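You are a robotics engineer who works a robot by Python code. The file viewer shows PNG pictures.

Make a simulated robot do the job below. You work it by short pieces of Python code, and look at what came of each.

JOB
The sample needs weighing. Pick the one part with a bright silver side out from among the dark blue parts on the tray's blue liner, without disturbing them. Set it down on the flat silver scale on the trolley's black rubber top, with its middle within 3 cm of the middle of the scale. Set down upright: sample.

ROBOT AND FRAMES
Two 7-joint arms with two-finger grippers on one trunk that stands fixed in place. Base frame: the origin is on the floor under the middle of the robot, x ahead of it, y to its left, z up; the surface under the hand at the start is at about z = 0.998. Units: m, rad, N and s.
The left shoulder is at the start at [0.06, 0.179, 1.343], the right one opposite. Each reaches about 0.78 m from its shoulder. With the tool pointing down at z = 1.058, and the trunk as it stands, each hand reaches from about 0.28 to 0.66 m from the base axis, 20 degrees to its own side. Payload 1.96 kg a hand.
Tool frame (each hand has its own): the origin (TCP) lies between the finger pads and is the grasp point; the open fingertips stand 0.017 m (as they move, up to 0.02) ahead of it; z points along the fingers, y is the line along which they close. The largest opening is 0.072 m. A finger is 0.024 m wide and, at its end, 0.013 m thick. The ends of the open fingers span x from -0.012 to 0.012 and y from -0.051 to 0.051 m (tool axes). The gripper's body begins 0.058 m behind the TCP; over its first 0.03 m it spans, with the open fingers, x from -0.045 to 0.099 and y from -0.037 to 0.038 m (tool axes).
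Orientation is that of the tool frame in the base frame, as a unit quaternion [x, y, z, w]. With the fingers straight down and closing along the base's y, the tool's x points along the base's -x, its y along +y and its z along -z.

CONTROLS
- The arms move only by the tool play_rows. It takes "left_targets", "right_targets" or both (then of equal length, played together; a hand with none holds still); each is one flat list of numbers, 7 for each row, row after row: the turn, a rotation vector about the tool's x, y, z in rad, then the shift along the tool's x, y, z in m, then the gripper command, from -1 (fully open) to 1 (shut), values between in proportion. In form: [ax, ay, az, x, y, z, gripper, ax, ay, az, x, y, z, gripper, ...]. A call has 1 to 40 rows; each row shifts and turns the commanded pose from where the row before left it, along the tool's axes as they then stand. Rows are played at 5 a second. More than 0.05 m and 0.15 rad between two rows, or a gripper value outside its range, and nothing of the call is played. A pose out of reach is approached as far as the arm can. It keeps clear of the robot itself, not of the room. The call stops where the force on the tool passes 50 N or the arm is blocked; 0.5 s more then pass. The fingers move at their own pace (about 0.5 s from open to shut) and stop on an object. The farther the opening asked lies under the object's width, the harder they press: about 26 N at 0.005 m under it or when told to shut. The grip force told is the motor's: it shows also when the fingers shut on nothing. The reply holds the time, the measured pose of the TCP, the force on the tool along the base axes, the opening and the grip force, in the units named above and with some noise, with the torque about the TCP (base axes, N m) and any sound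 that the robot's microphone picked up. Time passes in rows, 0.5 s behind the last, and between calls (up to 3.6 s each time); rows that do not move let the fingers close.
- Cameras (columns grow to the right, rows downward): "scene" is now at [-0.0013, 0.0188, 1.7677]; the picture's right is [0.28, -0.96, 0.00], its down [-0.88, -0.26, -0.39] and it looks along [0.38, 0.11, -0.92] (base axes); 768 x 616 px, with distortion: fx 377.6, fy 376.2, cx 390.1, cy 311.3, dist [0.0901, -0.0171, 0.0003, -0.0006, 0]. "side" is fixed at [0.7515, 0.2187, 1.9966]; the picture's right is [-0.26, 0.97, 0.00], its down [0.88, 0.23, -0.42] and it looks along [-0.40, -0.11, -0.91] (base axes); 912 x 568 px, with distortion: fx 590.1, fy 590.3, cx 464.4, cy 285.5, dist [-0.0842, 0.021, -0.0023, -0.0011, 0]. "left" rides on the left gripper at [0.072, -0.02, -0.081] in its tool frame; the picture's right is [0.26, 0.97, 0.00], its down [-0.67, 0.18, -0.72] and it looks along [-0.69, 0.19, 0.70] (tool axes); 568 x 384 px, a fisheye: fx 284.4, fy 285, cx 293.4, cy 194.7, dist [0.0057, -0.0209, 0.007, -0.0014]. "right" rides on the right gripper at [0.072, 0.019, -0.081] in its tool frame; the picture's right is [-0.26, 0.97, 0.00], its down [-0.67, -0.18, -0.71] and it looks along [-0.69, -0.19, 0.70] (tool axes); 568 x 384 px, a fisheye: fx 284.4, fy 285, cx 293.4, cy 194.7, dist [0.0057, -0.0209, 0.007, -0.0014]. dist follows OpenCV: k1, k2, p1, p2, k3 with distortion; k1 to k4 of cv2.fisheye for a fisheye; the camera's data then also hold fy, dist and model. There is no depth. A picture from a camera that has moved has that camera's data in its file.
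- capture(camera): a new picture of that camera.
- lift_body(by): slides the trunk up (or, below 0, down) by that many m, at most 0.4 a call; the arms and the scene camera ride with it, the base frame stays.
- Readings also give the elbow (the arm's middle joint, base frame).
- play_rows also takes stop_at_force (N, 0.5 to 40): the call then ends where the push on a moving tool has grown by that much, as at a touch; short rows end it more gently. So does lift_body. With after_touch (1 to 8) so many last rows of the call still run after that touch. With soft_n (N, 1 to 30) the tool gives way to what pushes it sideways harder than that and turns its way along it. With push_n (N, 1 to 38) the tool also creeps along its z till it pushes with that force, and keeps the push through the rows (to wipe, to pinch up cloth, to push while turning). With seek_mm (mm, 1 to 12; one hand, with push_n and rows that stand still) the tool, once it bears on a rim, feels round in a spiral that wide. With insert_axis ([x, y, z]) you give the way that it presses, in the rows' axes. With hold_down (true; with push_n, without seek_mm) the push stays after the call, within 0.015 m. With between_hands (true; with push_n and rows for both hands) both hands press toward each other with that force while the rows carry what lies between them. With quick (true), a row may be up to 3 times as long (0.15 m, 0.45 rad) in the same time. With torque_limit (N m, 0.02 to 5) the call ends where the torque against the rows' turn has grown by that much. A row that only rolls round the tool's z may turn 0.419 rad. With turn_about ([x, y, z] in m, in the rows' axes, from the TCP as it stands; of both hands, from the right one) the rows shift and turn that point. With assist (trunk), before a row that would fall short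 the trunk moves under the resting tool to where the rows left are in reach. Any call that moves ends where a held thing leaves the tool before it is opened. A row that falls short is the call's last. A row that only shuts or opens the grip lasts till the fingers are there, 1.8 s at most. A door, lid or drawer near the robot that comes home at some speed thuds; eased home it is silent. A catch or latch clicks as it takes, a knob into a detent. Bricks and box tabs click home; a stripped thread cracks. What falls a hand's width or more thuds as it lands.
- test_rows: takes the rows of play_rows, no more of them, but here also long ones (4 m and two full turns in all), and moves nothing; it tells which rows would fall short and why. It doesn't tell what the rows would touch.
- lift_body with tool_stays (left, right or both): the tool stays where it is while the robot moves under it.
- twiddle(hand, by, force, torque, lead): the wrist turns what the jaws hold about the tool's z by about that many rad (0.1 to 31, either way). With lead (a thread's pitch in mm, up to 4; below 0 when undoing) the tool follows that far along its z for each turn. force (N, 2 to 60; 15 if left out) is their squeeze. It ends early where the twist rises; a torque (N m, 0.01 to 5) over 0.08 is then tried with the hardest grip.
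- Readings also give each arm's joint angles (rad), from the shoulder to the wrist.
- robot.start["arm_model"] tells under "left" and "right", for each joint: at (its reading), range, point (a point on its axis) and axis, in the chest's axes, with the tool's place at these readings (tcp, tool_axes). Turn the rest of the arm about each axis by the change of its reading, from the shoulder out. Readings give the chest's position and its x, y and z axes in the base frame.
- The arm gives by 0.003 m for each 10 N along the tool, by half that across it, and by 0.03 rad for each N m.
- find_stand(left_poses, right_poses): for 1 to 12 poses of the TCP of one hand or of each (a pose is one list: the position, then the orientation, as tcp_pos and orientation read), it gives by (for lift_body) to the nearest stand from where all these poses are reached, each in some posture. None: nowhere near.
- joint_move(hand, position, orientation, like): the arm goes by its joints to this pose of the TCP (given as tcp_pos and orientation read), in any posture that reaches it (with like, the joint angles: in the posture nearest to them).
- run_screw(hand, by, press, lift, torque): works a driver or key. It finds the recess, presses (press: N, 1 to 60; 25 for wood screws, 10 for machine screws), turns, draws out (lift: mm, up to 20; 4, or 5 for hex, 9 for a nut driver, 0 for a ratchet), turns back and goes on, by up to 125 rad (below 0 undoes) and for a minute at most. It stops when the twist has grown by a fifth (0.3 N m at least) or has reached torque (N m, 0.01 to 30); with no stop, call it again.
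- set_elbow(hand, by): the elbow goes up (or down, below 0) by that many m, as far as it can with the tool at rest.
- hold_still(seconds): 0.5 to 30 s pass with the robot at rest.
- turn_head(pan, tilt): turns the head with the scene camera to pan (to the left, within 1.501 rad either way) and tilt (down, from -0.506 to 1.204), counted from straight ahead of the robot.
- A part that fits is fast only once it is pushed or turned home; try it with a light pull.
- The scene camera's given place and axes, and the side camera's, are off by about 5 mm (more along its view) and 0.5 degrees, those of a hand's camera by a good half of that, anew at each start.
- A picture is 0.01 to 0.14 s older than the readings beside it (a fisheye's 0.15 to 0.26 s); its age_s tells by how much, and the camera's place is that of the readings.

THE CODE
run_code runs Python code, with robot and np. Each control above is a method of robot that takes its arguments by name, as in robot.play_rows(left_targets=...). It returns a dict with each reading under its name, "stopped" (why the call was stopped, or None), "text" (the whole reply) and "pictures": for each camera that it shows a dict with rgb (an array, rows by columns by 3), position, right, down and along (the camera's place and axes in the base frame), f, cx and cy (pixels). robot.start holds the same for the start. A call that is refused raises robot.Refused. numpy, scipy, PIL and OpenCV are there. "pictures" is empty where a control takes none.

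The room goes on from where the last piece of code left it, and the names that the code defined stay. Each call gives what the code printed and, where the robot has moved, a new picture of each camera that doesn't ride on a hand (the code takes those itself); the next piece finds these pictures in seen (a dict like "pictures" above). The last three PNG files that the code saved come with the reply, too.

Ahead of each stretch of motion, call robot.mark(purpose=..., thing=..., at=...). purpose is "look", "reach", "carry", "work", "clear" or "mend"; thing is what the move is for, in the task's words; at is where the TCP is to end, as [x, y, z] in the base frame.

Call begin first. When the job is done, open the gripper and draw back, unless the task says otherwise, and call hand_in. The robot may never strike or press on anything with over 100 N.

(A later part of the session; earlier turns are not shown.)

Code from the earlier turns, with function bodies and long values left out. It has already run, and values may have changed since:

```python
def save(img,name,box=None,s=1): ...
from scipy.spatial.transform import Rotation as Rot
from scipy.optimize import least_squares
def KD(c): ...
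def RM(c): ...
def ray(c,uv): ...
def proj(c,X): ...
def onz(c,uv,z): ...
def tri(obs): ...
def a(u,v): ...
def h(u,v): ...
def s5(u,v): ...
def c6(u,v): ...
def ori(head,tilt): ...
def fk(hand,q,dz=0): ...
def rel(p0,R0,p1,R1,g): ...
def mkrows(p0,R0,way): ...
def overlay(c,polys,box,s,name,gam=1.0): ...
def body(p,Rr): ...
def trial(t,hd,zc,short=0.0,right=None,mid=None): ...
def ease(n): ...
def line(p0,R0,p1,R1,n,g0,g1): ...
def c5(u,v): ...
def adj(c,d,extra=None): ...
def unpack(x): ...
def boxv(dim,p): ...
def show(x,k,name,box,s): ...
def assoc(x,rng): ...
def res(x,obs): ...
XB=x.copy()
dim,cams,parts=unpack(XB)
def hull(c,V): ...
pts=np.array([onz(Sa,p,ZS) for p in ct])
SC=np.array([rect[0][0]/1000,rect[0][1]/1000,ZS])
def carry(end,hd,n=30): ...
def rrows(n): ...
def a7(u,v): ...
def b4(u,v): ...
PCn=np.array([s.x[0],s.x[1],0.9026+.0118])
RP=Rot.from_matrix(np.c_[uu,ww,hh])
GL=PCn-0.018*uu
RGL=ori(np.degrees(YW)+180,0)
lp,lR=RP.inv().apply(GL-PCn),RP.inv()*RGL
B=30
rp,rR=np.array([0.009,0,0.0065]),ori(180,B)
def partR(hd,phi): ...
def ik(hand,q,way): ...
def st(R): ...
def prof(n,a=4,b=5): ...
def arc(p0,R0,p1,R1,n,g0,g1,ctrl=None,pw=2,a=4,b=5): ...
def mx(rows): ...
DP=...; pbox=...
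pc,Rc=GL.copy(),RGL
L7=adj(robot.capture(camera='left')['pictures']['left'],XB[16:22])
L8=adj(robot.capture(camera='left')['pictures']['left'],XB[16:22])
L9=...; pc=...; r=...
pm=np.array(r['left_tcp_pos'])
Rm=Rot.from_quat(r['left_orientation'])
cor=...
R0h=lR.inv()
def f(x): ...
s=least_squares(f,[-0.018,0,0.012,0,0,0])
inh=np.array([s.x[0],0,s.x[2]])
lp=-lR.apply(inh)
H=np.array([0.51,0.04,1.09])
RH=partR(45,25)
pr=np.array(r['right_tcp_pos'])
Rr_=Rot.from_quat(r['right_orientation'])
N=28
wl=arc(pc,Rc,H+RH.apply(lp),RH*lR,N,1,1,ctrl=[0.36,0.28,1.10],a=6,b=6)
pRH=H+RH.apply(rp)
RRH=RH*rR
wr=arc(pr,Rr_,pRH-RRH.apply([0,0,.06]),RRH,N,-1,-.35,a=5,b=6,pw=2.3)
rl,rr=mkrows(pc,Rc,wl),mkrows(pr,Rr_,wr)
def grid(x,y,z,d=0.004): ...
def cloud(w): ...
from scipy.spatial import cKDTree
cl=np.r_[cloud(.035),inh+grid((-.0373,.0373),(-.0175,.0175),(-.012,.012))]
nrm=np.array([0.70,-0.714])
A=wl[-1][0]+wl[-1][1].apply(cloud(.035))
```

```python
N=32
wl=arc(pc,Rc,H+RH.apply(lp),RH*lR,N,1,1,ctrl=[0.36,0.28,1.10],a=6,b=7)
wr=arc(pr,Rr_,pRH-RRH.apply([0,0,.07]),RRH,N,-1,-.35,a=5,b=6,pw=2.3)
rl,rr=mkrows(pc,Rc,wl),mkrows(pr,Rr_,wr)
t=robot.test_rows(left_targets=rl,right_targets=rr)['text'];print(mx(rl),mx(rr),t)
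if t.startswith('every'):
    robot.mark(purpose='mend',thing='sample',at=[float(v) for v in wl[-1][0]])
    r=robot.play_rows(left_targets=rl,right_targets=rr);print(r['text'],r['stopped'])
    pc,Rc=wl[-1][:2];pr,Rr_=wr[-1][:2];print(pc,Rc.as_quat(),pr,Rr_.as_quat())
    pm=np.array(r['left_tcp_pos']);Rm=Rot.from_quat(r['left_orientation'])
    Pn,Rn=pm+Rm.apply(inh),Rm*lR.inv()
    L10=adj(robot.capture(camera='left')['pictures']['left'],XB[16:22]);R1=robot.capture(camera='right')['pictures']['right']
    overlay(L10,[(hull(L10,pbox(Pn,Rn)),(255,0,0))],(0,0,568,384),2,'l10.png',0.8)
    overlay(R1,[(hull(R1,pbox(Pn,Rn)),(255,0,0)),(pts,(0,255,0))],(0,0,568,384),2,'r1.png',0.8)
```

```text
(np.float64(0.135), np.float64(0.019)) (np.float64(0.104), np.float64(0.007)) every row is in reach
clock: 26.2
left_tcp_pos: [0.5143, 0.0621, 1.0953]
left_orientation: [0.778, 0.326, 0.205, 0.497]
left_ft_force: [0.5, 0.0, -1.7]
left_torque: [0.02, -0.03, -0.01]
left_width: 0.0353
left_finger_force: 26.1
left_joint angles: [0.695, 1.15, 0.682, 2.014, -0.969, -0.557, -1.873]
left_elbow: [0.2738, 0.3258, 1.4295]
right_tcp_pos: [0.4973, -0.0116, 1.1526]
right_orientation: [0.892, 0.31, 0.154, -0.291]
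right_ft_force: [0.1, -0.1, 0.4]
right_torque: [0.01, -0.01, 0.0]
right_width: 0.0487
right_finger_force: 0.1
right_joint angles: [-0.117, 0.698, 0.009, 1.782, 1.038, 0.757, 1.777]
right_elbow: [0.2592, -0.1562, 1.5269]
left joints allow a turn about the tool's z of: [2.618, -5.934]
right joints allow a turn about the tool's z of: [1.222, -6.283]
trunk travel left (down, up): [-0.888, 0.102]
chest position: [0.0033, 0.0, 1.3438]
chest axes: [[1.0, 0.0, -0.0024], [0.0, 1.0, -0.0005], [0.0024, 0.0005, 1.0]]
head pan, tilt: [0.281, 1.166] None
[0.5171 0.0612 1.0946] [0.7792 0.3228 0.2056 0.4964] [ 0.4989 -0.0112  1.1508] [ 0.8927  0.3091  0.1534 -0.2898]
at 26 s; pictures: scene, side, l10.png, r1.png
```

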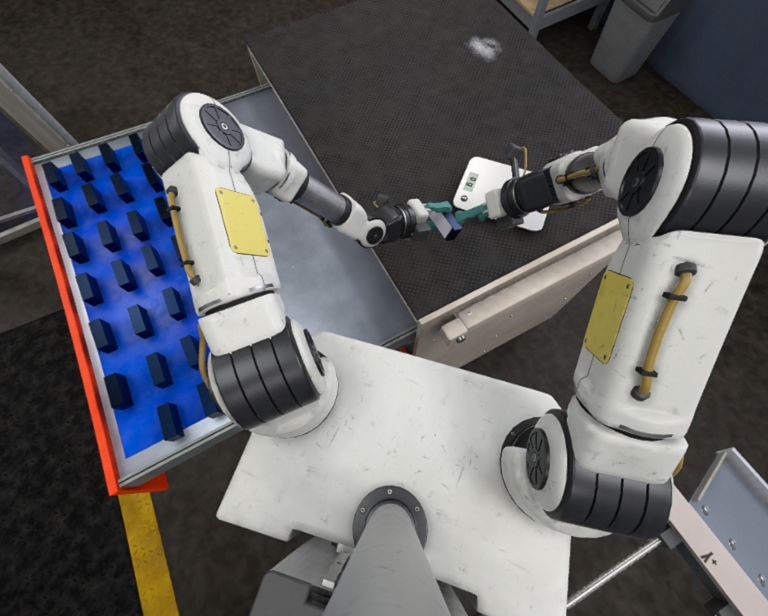

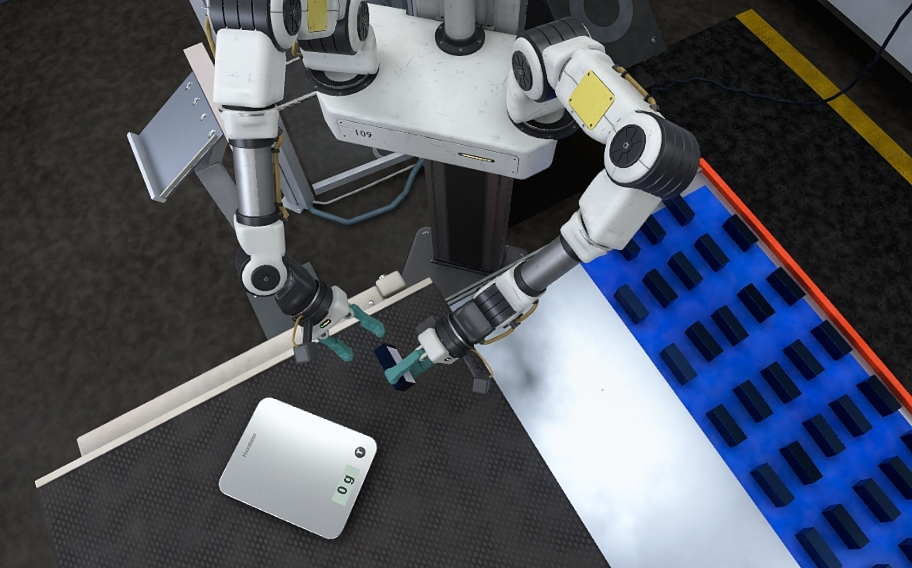

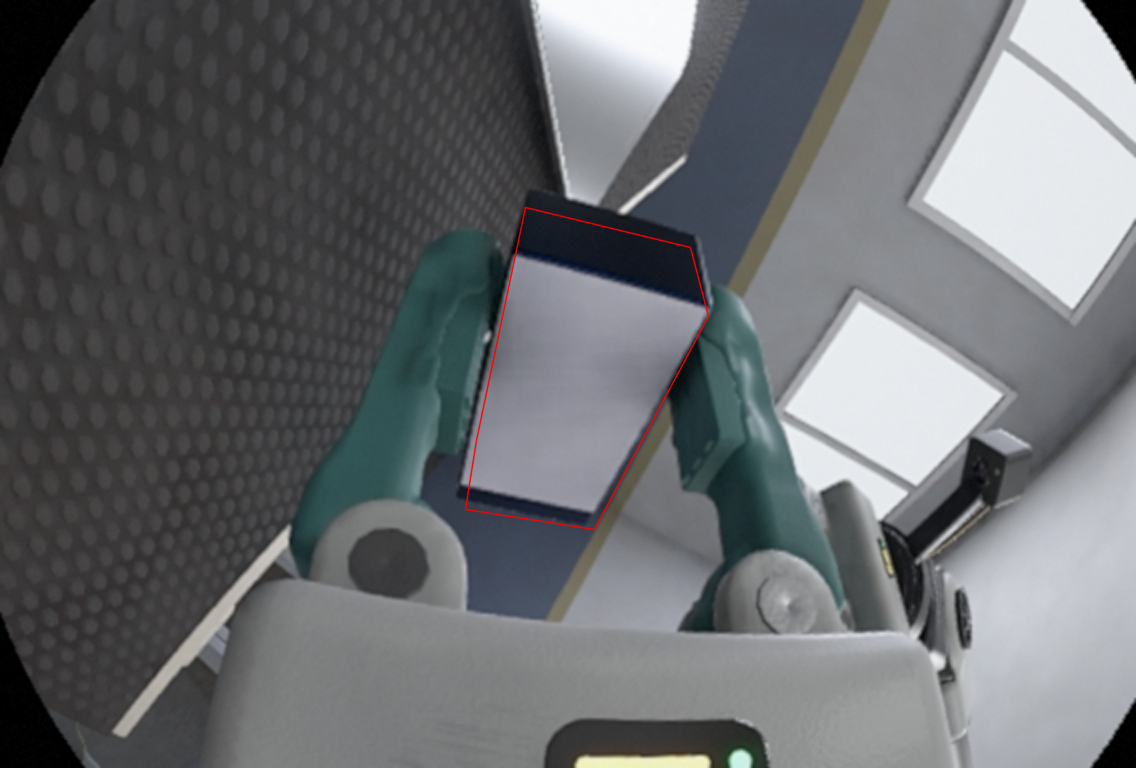

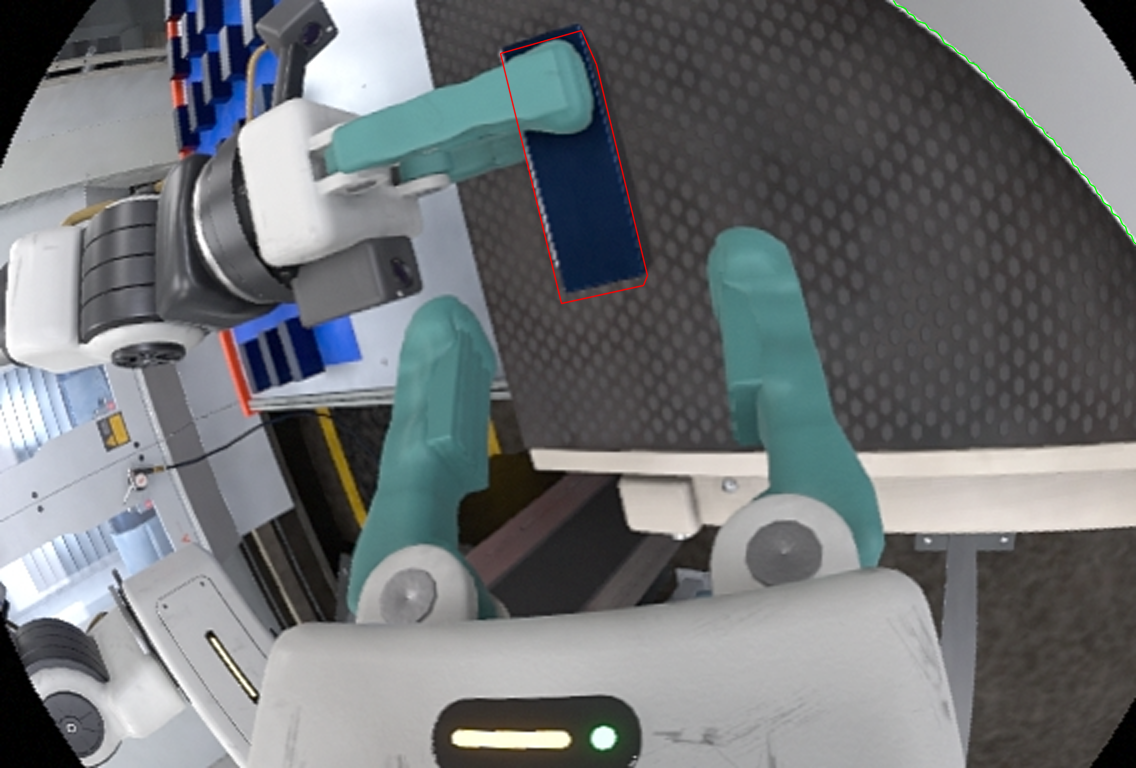

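```python
inh=np.array([-0.018,0,0.0115]);Pn=pm+Rm.apply(inh)
rp=np.array([0.009,0,0.006])
pRH=Pn+Rn.apply(rp);RRH=Rn*rR
prm=np.array(r['right_tcp_pos']);Rrm=Rot.from_quat(r['right_orientation'])
A=pm+Rm.apply(cloud(.035));print('gap',cKDTree(A).query(pRH+RRH.apply(cloud(.035)))[0].min())
rr=mkrows(prm,Rrm,line(prm,Rrm,pRH,RRH,7,-.35,-.35))
t=robot.test_rows(right_targets=rr)['text'];print(t)
if t.startswith('every'):
    robot.mark(purpose='mend',thing='sample',at=[float(v) for v in pRH])
    r=robot.play_rows(right_targets=rr,stop_at_force=5);print(r['text'],r['stopped'],pRH)
    L11=adj(robot.capture(camera='left')['pictures']['left'],XB[16:22]);R2=robot.capture(camera='right')['pictures']['right']
    overlay(L11,[([r['right_tcp_pos']],(255,0,0))],(0,0,568,384),2,'l11.png',0.8)
    overlay(R2,[(hull(R2,pbox(Pn,Rn)),(255,0,0)),([r['right_tcp_pos']],(255,255,0))],(0,0,568,384),2,'r2.png',0.8)
```

```text
gap 0.006741252024867095
every row is in reach
clock: 29.8
left_tcp_pos: [0.5144, 0.0622, 1.0953]
left_orientation: [0.778, 0.326, 0.205, 0.497]
left_ft_force: [0.2, 0.1, -1.0]
left_torque: [0.01, -0.03, 0.02]
left_width: 0.0353
left_finger_force: 25.8
left_joint angles: [0.695, 1.15, 0.682, 2.014, -0.969, -0.557, -1.873]
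left_elbow: [0.272, 0.3264, 1.4338]
right_tcp_pos: [0.5048, 0.0333, 1.0959]
right_orientation: [0.893, 0.311, 0.151, -0.29]
right_ft_force: [0.4, -0.6, -0.1]
right_torque: [0.01, -0.01, 0.03]
right_width: 0.0487
right_finger_force: 0.2
right_joint angles: [-0.168, 0.894, 0.068, 1.658, 1.101, 0.646, 1.747]
right_elbow: [0.288, -0.1376, 1.4872]
right joints allow a turn about the tool's z of: [1.222, -6.283]
trunk travel left (down, up): [-0.888, 0.102]
chest position: [0.0034, 0.0002, 1.3438]
chest axes: [[1.0, 0.0, -0.0026], [0.0, 1.0, -0.0007], [0.0026, 0.0007, 1.0]]
head pan, tilt: [0.281, 1.166] None [0.5045 0.0338 1.096 ]
at 30 s; pictures: scene, side, l11.png, r2.png
```

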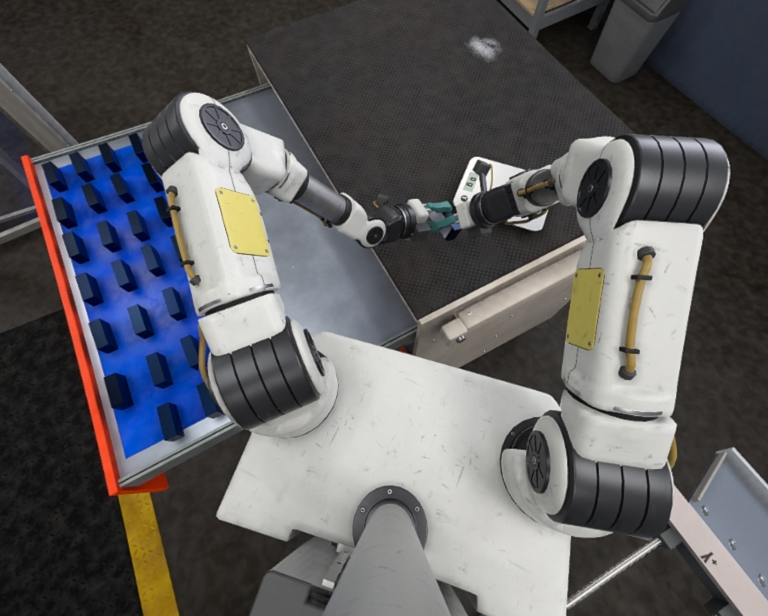

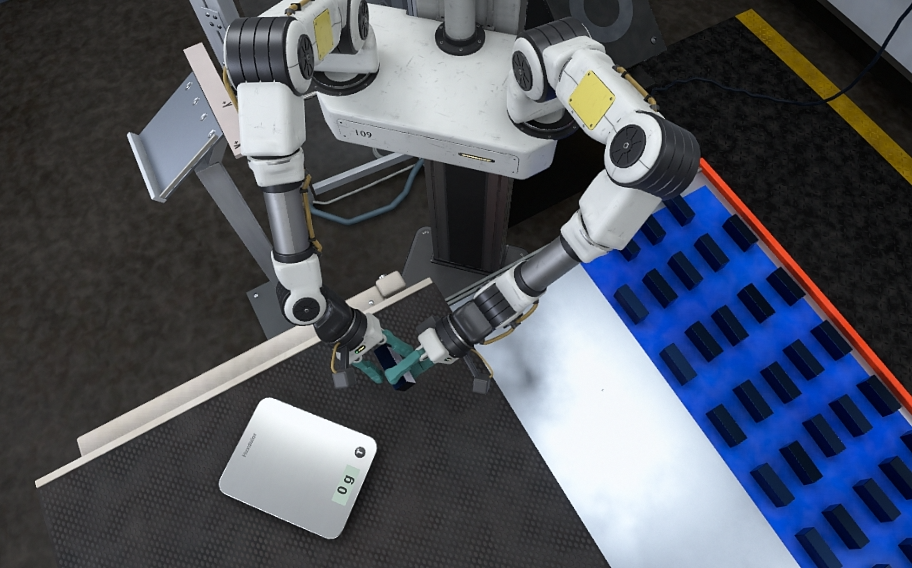

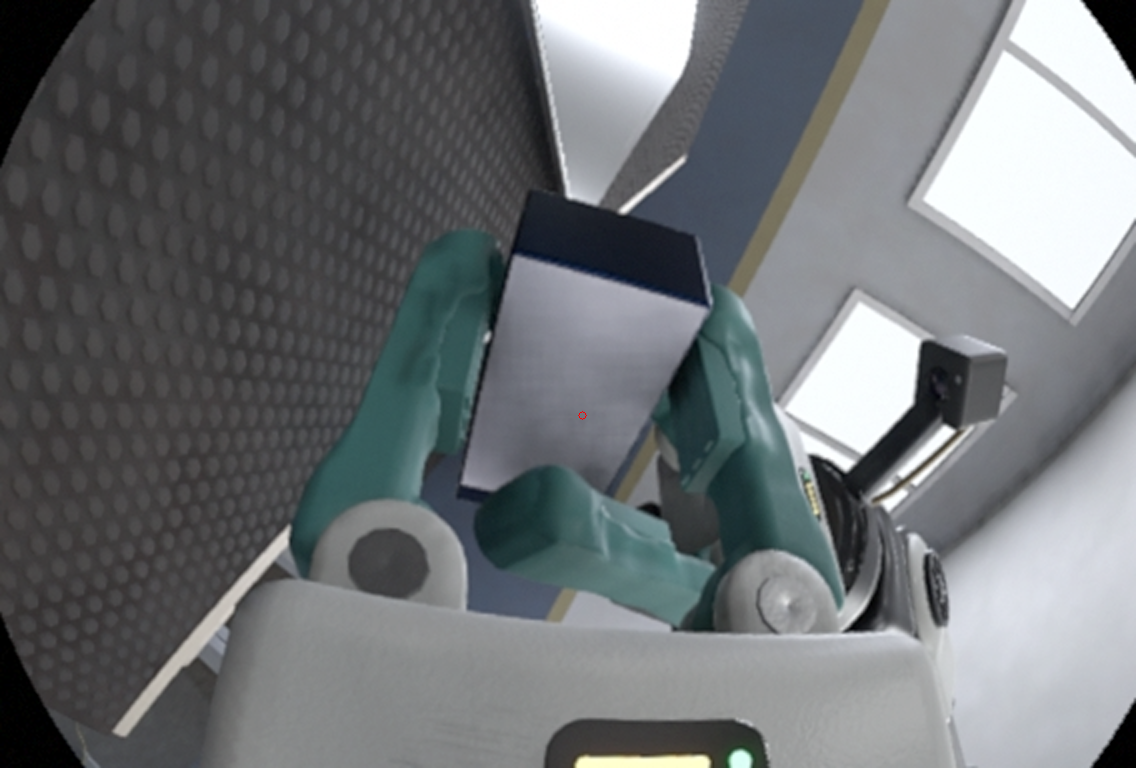

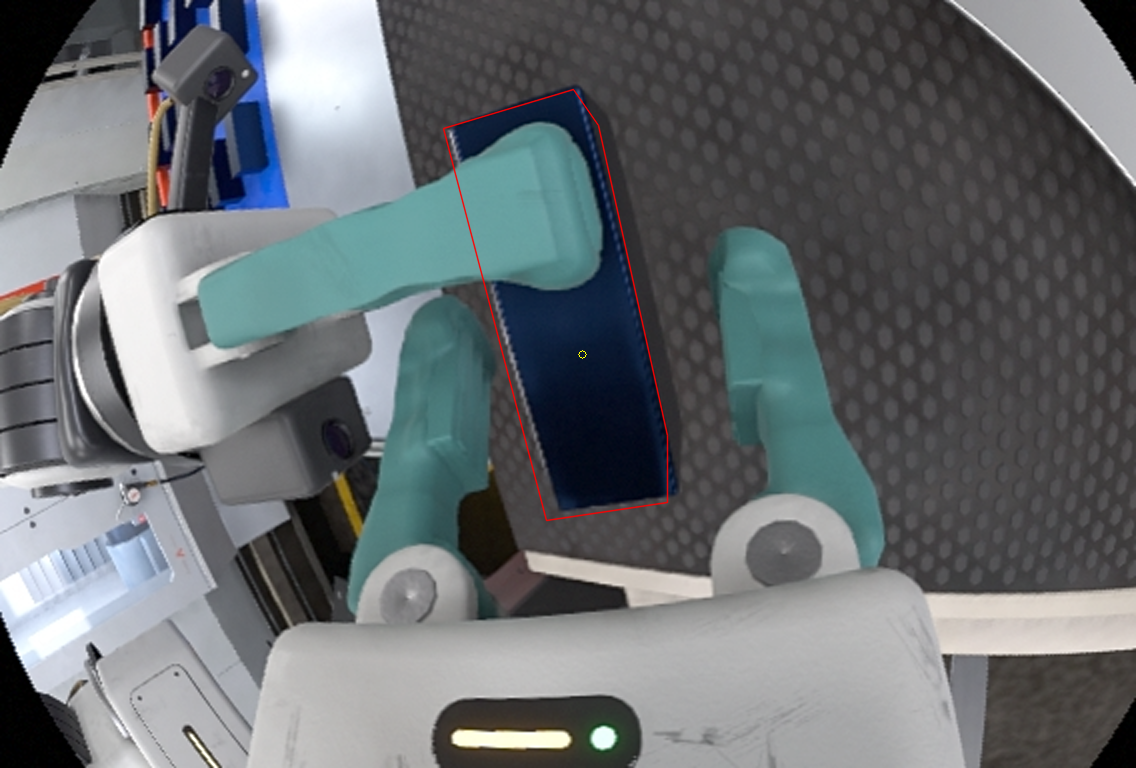

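```python
r=robot.play_rows(right_targets=[0,0,0,0,0,0,1.0]);print(r['text'],r['stopped'])
L12=adj(robot.capture(camera='left')['pictures']['left'],XB[16:22]);R3=robot.capture(camera='right')['pictures']['right']
overlay(L12,[],(0,0,568,384),2,'l12.png',0.8)
overlay(R3,[],(0,0,568,384),2,'r3.png',0.8)
```

```text
clock: 30.7
left_tcp_pos: [0.5157, 0.0625, 1.0952]
left_orientation: [0.777, 0.327, 0.205, 0.497]
left_ft_force: [1.7, 0.1, -1.8]
left_mean force: [0.55, -0.22, -1.47]
left_torque: [0.07, 0.01, 0.01]
left_width: 0.0353
left_finger_force: 25.9
left_joint angles: [0.693, 1.15, 0.682, 2.012, -0.969, -0.557, -1.873]
left_elbow: [0.2724, 0.3259, 1.4277]
right_tcp_pos: [0.5051, 0.0328, 1.0959]
right_orientation: [0.893, 0.311, 0.151, -0.29]
right_ft_force: [-1.5, 0.9, -0.4]
right_mean force: [-0.83, 0.25, 0.11]
right_torque: [0.04, -0.01, 0.01]
right_width: 0.0244
right_finger_force: 26.0
right_joint angles: [-0.169, 0.895, 0.066, 1.655, 1.096, 0.649, 1.754]
right_elbow: [0.288, -0.1376, 1.4872]
right joints allow a turn about the tool's z of: [1.222, -6.283]
trunk travel left (down, up): [-0.888, 0.102]
chest position: [0.0034, 0.0001, 1.3438]
chest axes: [[1.0, 0.0, -0.0026], [0.0, 1.0, -0.0006], [0.0026, 0.0006, 1.0]]
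head pan, tilt: [0.281, 1.166] None
at 31 s; pictures: scene, side, l12.png, r3.png
```

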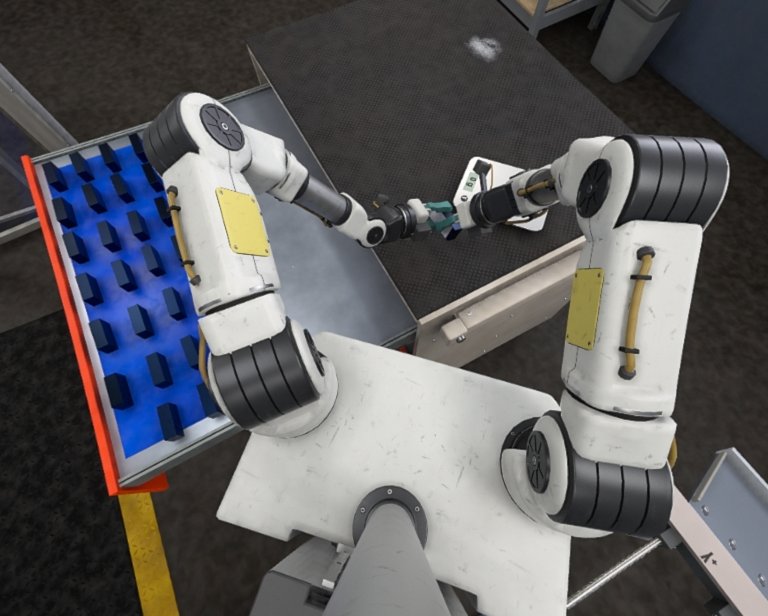

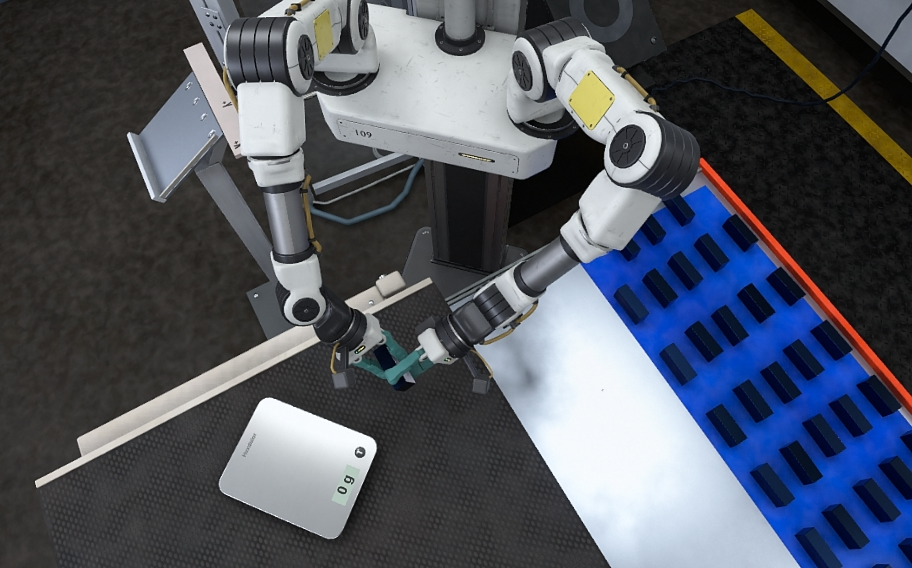

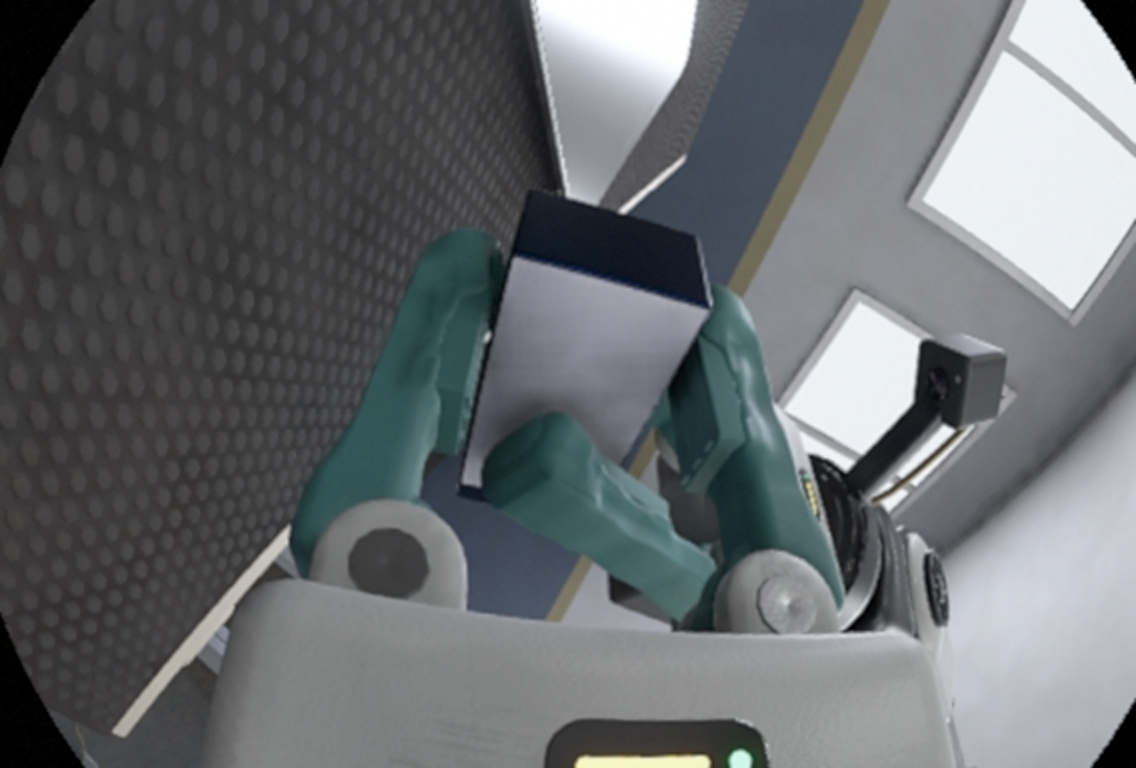

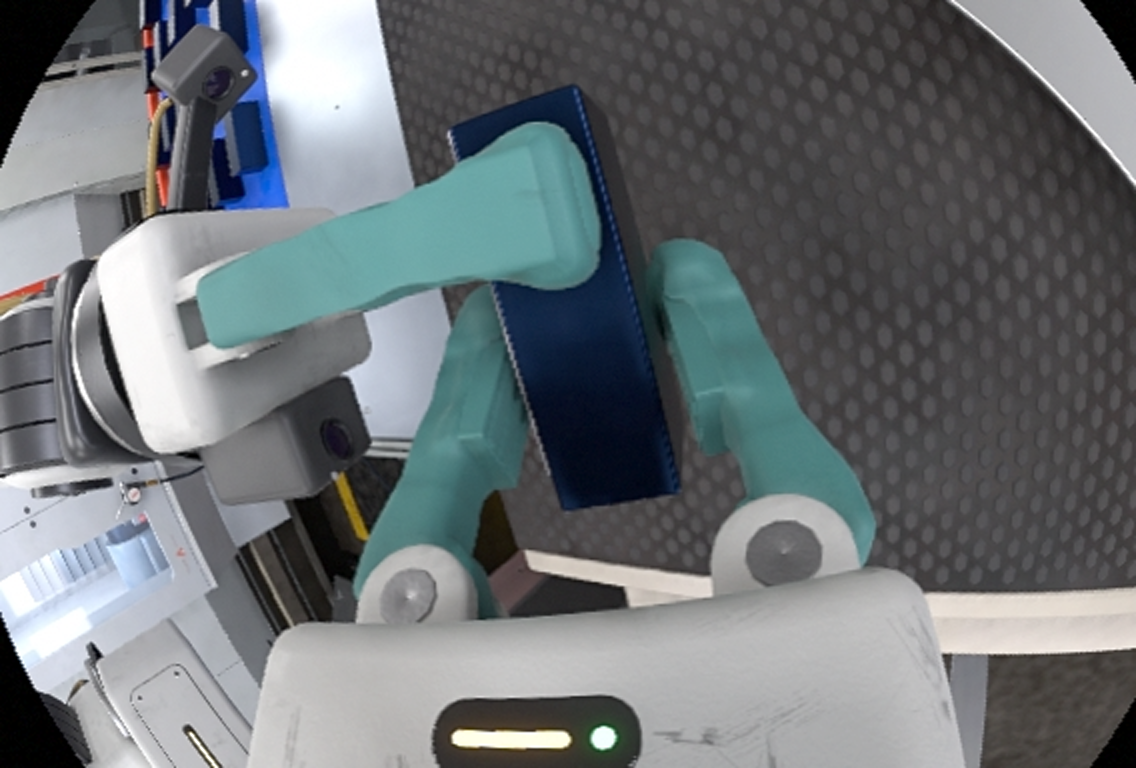

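```python
pm=np.array(r['left_tcp_pos']);Rm=Rot.from_quat(r['left_orientation'])
bk=pm-Rm.apply([0,0,.075])
rl=[0,0,0,0,0,0,-0.6]+mkrows(pm,Rm,line(pm,Rm,bk,Rm,6,-.6,-1))
t=robot.test_rows(left_targets=rl)['text'];print(t)
if t.startswith('every'):
    robot.mark(purpose='clear',thing='sample',at=[float(v) for v in bk])
    r=robot.play_rows(left_targets=rl);print(r['text'],r['stopped'])
    L13=adj(robot.capture(camera='left')['pictures']['left'],XB[16:22]);R4=robot.capture(camera='right')['pictures']['right']
    prm=np.array(r['right_tcp_pos']);Rrm=Rot.from_quat(r['right_orientation'])
    Rn=Rrm*rR.inv();Pn=prm-Rn.apply(rp)
    overlay(L13,[(hull(L13,pbox(Pn,Rn)),(255,0,0))],(0,0,568,384),2,'l13.png',0.8)
    overlay(R4,[(hull(R4,pbox(Pn,Rn)),(255,0,0))],(0,0,568,384),2,'r4.png',0.7)
```

```text
every row is in reach
clock: 33.1
left_tcp_pos: [0.4679, 0.1118, 1.1254]
left_orientation: [0.779, 0.323, 0.204, 0.496]
left_ft_force: [0.4, 0.1, -1.0]
left_torque: [0.01, 0.01, -0.01]
left_width: 0.0711
left_finger_force: 0.1
left_joint angles: [0.923, 0.991, 0.702, 2.236, -1.145, -0.585, -1.782]
left_elbow: [0.223, 0.3568, 1.4683]
right_tcp_pos: [0.5055, 0.0341, 1.0953]
right_orientation: [0.893, 0.311, 0.15, -0.289]
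right_ft_force: [-0.4, -0.2, -0.6]
right_torque: [-0.02, 0.02, -0.01]
right_width: 0.0244
right_finger_force: 25.9
right_joint angles: [-0.171, 0.894, 0.063, 1.653, 1.094, 0.651, 1.759]
right_elbow: [0.2886, -0.1379, 1.4865]
left joints allow a turn about the tool's z of: [1.396, -6.283]
trunk travel left (down, up): [-0.888, 0.102]
chest position: [0.0028, 0.0005, 1.3412]
chest axes: [[1.0, 0.0, -0.0023], [0.0, 1.0, -0.0008], [0.0023, 0.0008, 1.0]]
head pan, tilt: [0.281, 1.166] None
at 33 s; pictures: scene, side, l13.png, r4.png
```

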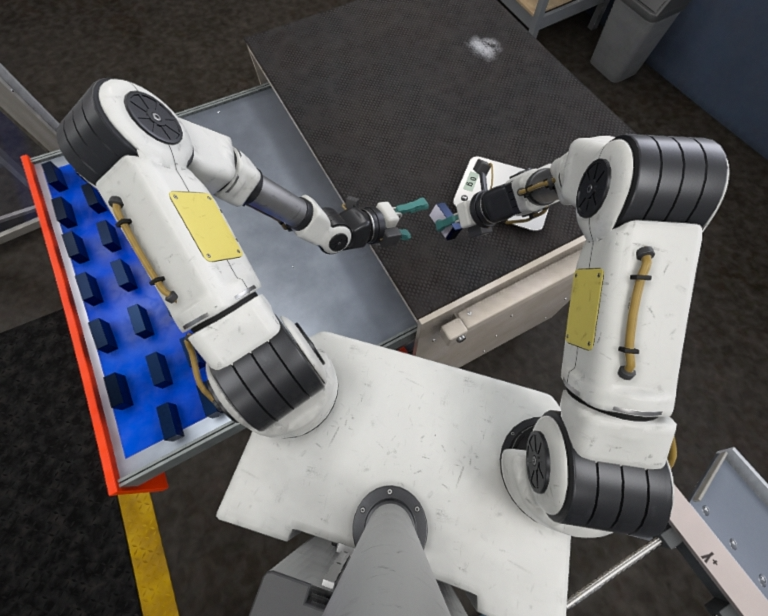

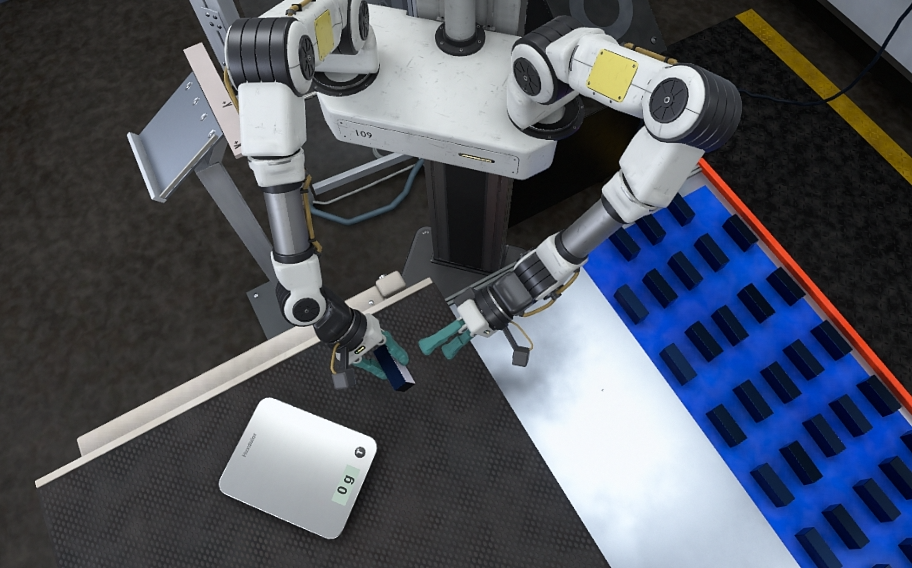

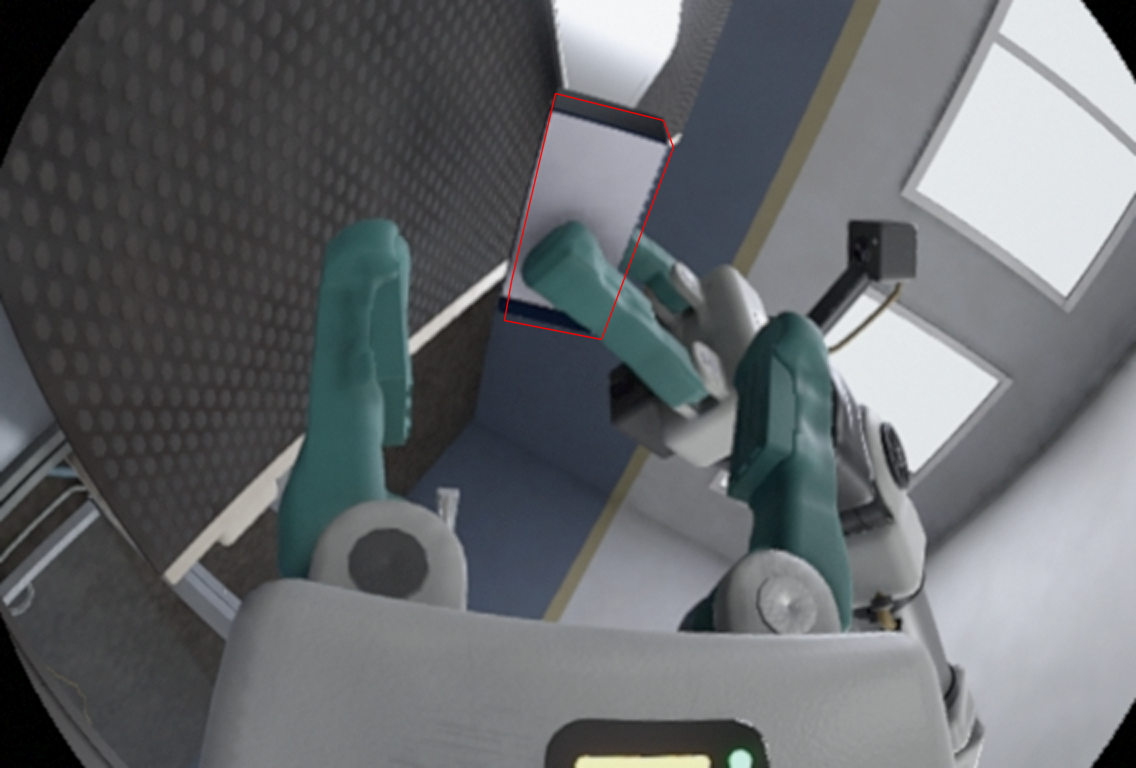

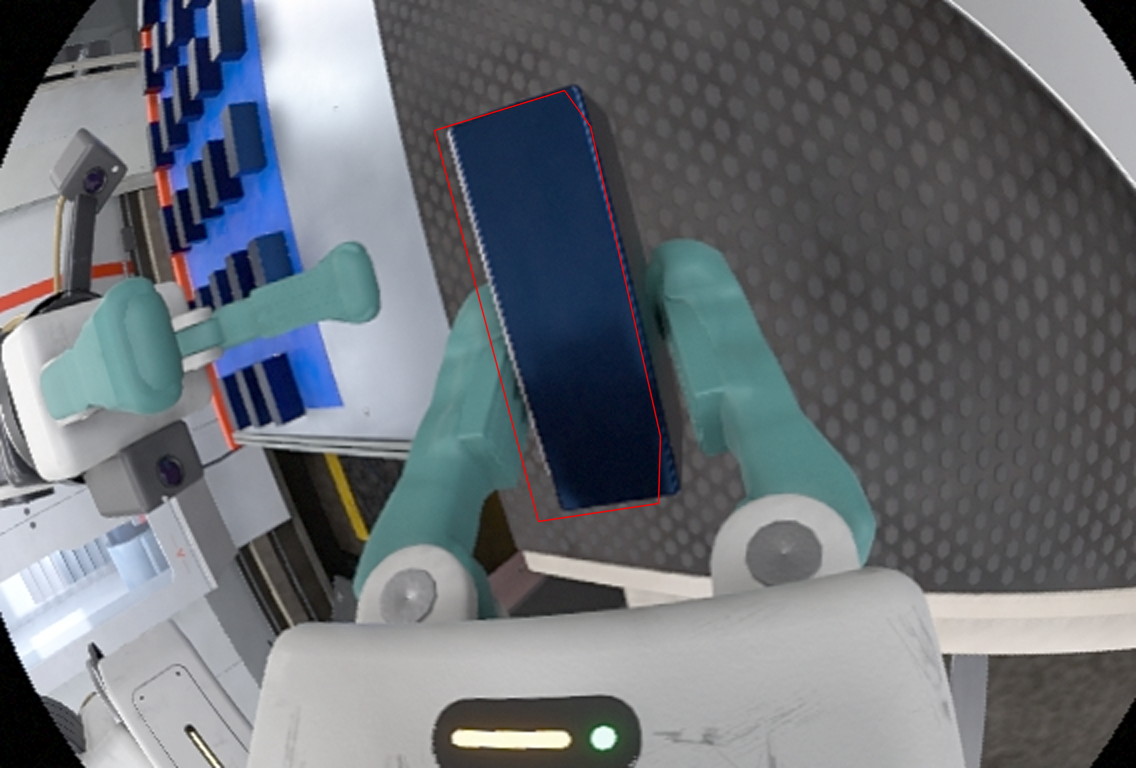

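```python
HD=28;RF=ori(HD,B);RPF=RF*rR.inv();print(RPF.apply([0,0,1]))
PF=np.array([SC[0],SC[1],1.019+.0175])+RPF.apply(rp)
end=PF+[0,0,.02]
wr=arc(prm,Rrm,end,RF,15,1,1,ctrl=[0.62,-0.04,1.10],pw=1,a=4,b=5)
rr=mkrows(prm,Rrm,wr)
t=robot.test_rows(right_targets=mkrows(prm,Rrm,wr+[(PF-[0,0,.01],RF,1)]))['text'];print(mx(rr),t,PF)
if t.startswith('every'):
    robot.mark(purpose='carry',thing='sample',at=[float(v) for v in PF])
    r=robot.play_rows(right_targets=rr);print(r['text'],r['stopped'],end,RF.as_quat())
    L14=adj(robot.capture(camera='left')['pictures']['left'],XB[16:22]);R5=robot.capture(camera='right')['pictures']['right']
    prm=np.array(r['right_tcp_pos']);Rrm=Rot.from_quat(r['right_orientation'])
    Rn=Rrm*rR.inv();Pn=prm-Rn.apply(rp)
    overlay(L14,[(hull(L14,pbox(Pn,Rn)),(255,0,0)),(pts,(0,255,0))],(150,30,430,260),4,'l14.png',0.8)
    overlay(R5,[(hull(R5,pbox(Pn,Rn)),(255,0,0)),(pts,(0,255,0)),([SC],(255,255,0))],(0,0,568,384),2,'r5.png',0.9)
```

```text
[-0.  0.  1.]
(np.float64(0.05), np.float64(0.023)) every row is in reach [ 0.6824 -0.0751  1.0425]
clock: 36.6
left_tcp_pos: [0.4665, 0.1107, 1.1246]
left_orientation: [0.779, 0.323, 0.205, 0.497]
left_ft_force: [-0.4, 0.0, -0.1]
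left_torque: [0.0, 0.03, 0.04]
left_width: 0.0711
left_finger_force: 0.1
left_joint angles: [0.923, 0.99, 0.702, 2.239, -1.143, -0.588, -1.785]
left_elbow: [0.2209, 0.3568, 1.4666]
right_tcp_pos: [0.6823, -0.0761, 1.0638]
right_orientation: [0.937, 0.235, 0.251, -0.063]
right_ft_force: [-0.1, 0.5, 0.6]
right_torque: [0.0, 0.01, 0.01]
right_width: 0.0244
right_finger_force: 25.9
right_joint angles: [-0.253, 1.295, -0.3, 0.941, 0.876, 0.546, 2.213]
right_elbow: [0.3223, -0.1189, 1.3852]
right joints allow a turn about the tool's z of: [0.873, -6.109]
trunk travel left (down, up): [-0.888, 0.102]
chest position: [0.0034, 0.0007, 1.342]
chest axes: [[1.0, 0.0, -0.0027], [0.0, 1.0, -0.0007], [0.0027, 0.0007, 1.0]]
head pan, tilt: [0.281, 1.166] None [ 0.6824 -0.0751  1.0625] [ 0.9372  0.2337  0.2511 -0.0626]
at 37 s; pictures: scene, side, l14.png, r5.png
```

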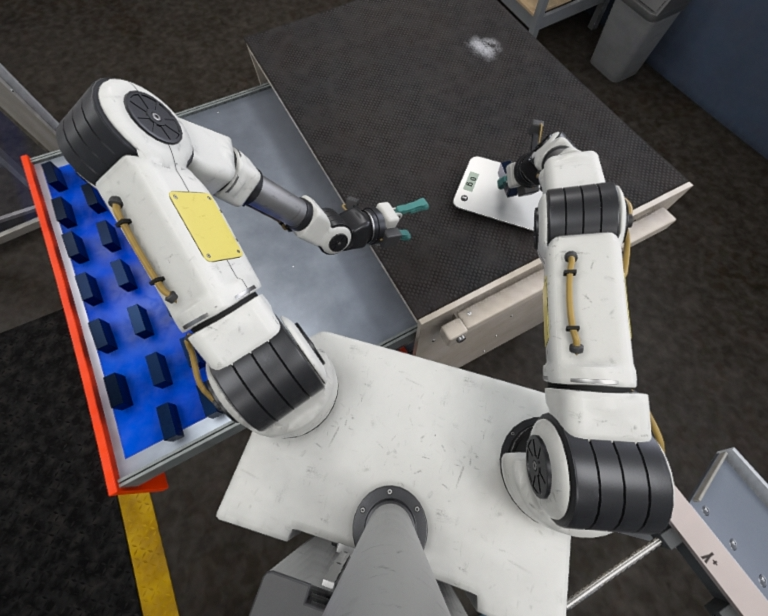

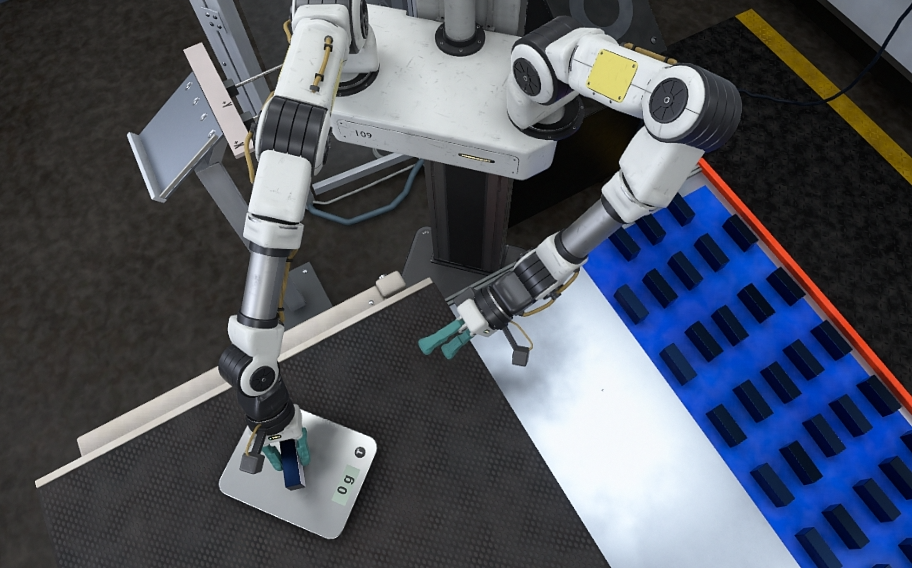

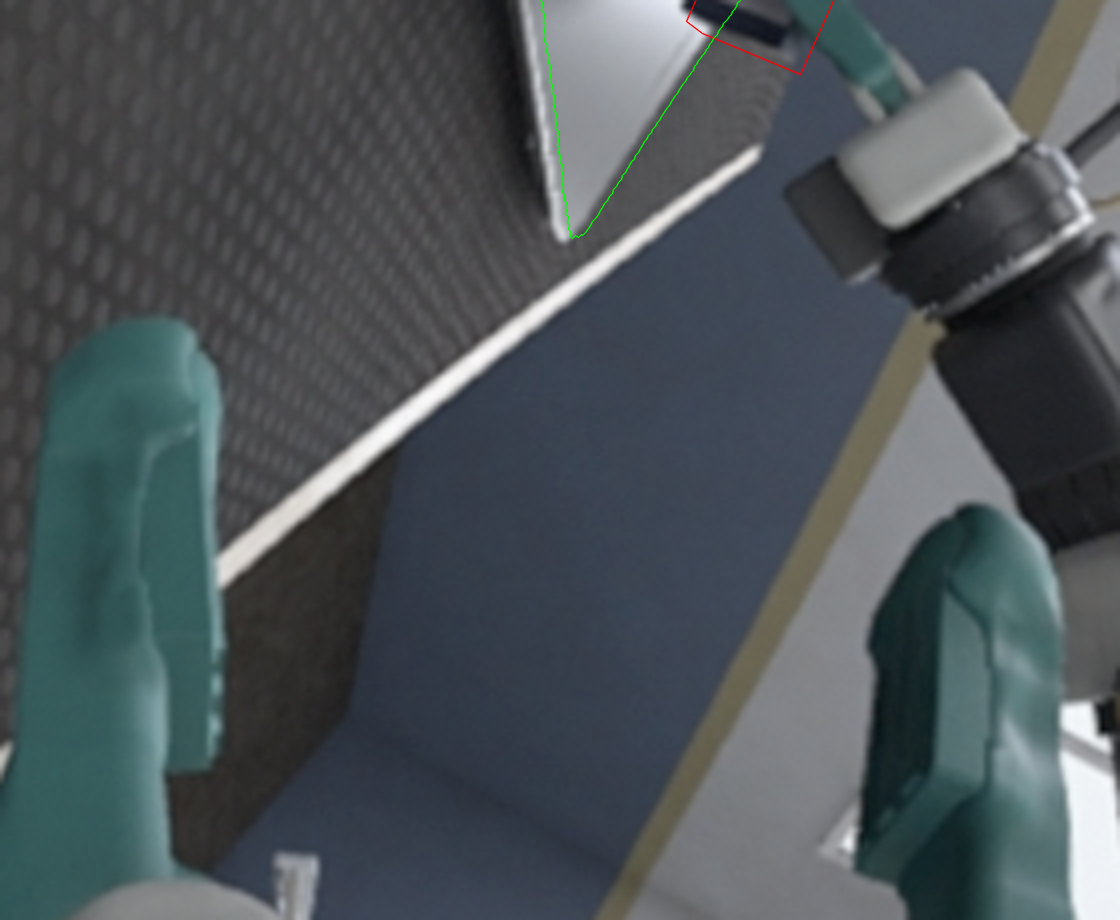

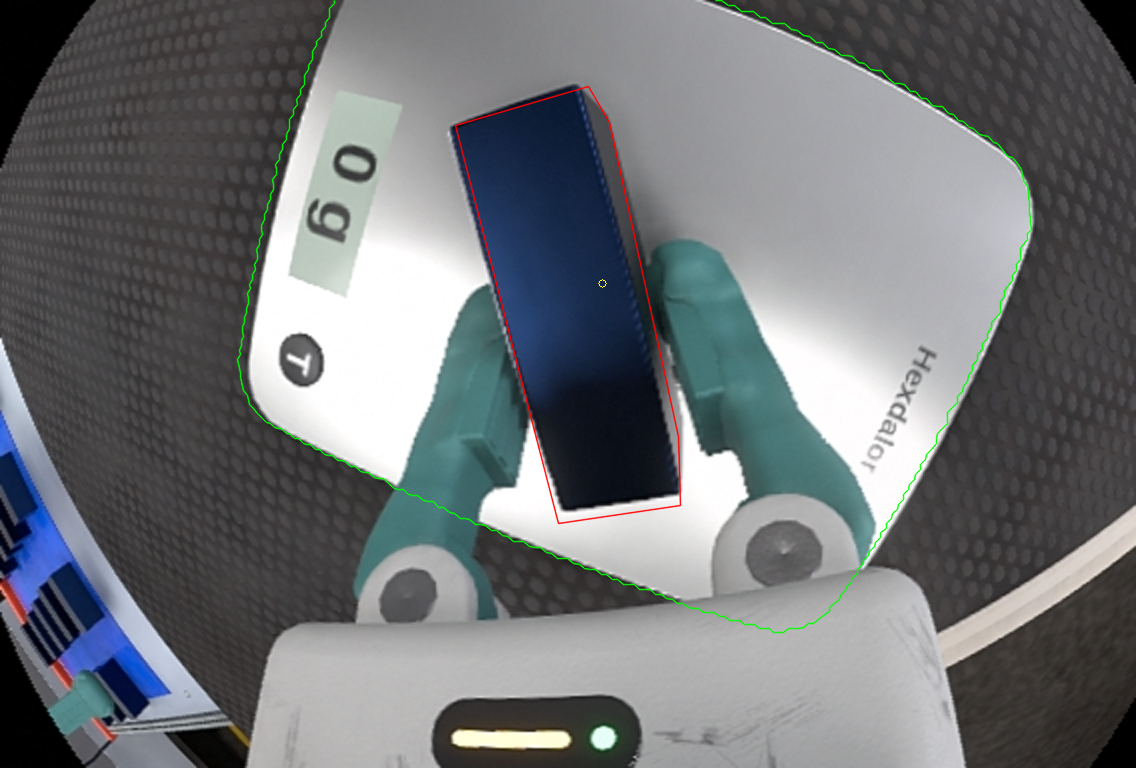

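```python
dz=np.cumsum([.004,.005,.004,.003]+[.002]*8)
wr=[(prm+[0,0,-d],Rrm,1) for d in dz]
r=robot.play_rows(right_targets=mkrows(prm,Rrm,wr),stop_at_force=3);print(r['text'],r['stopped'])
R6=robot.capture(camera='right')['pictures']['right'];L15=robot.capture(camera='left')['pictures']['left']
overlay(R6,[],(0,0,568,384),2,'r6.png',0.9)
overlay(L15,[],(250,0,430,110),5,'l15.png',0.8)
```

```text
clock: 39.0
left_tcp_pos: [0.4665, 0.1106, 1.1246]
left_orientation: [0.779, 0.323, 0.205, 0.497]
left_ft_force: [-0.3, -0.8, 0.4]
left_torque: [-0.02, 0.06, -0.02]
left_width: 0.0711
left_finger_force: 0.2
left_joint angles: [0.923, 0.991, 0.7, 2.239, -1.145, -0.588, -1.785]
left_elbow: [0.2229, 0.3571, 1.4693]
right_tcp_pos: [0.682, -0.0752, 1.0425]
right_orientation: [0.936, 0.235, 0.252, -0.065]
right_ft_force: [0.2, -0.4, 0.6]
right_torque: [0.03, -0.03, -0.01]
right_width: 0.0238
right_finger_force: 25.4
right_joint angles: [-0.241, 1.353, -0.283, 0.899, 0.883, 0.524, 2.201]
right_elbow: [0.3257, -0.1243, 1.3677]
right joints allow a turn about the tool's z of: [0.873, -6.109]
trunk travel left (down, up): [-0.887, 0.103]
chest position: [0.003, 0.0006, 1.342]
chest axes: [[1.0, 0.0, -0.0025], [0.0, 1.0, -0.0006], [0.0025, 0.0006, 1.0]]
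head pan, tilt: [0.281, 1.166]
stopped in row 9 (right hand): the force on the tool changed by as much as was asked; the commanded pose now lies on the row's line, as far along as the tool got stopped in row 9 (right hand): the force on the tool changed by as much as was asked; the commanded pose now lies on the row's line, as far along as the tool got
at 39 s; pictures: scene, side, r6.png, l15.png
```

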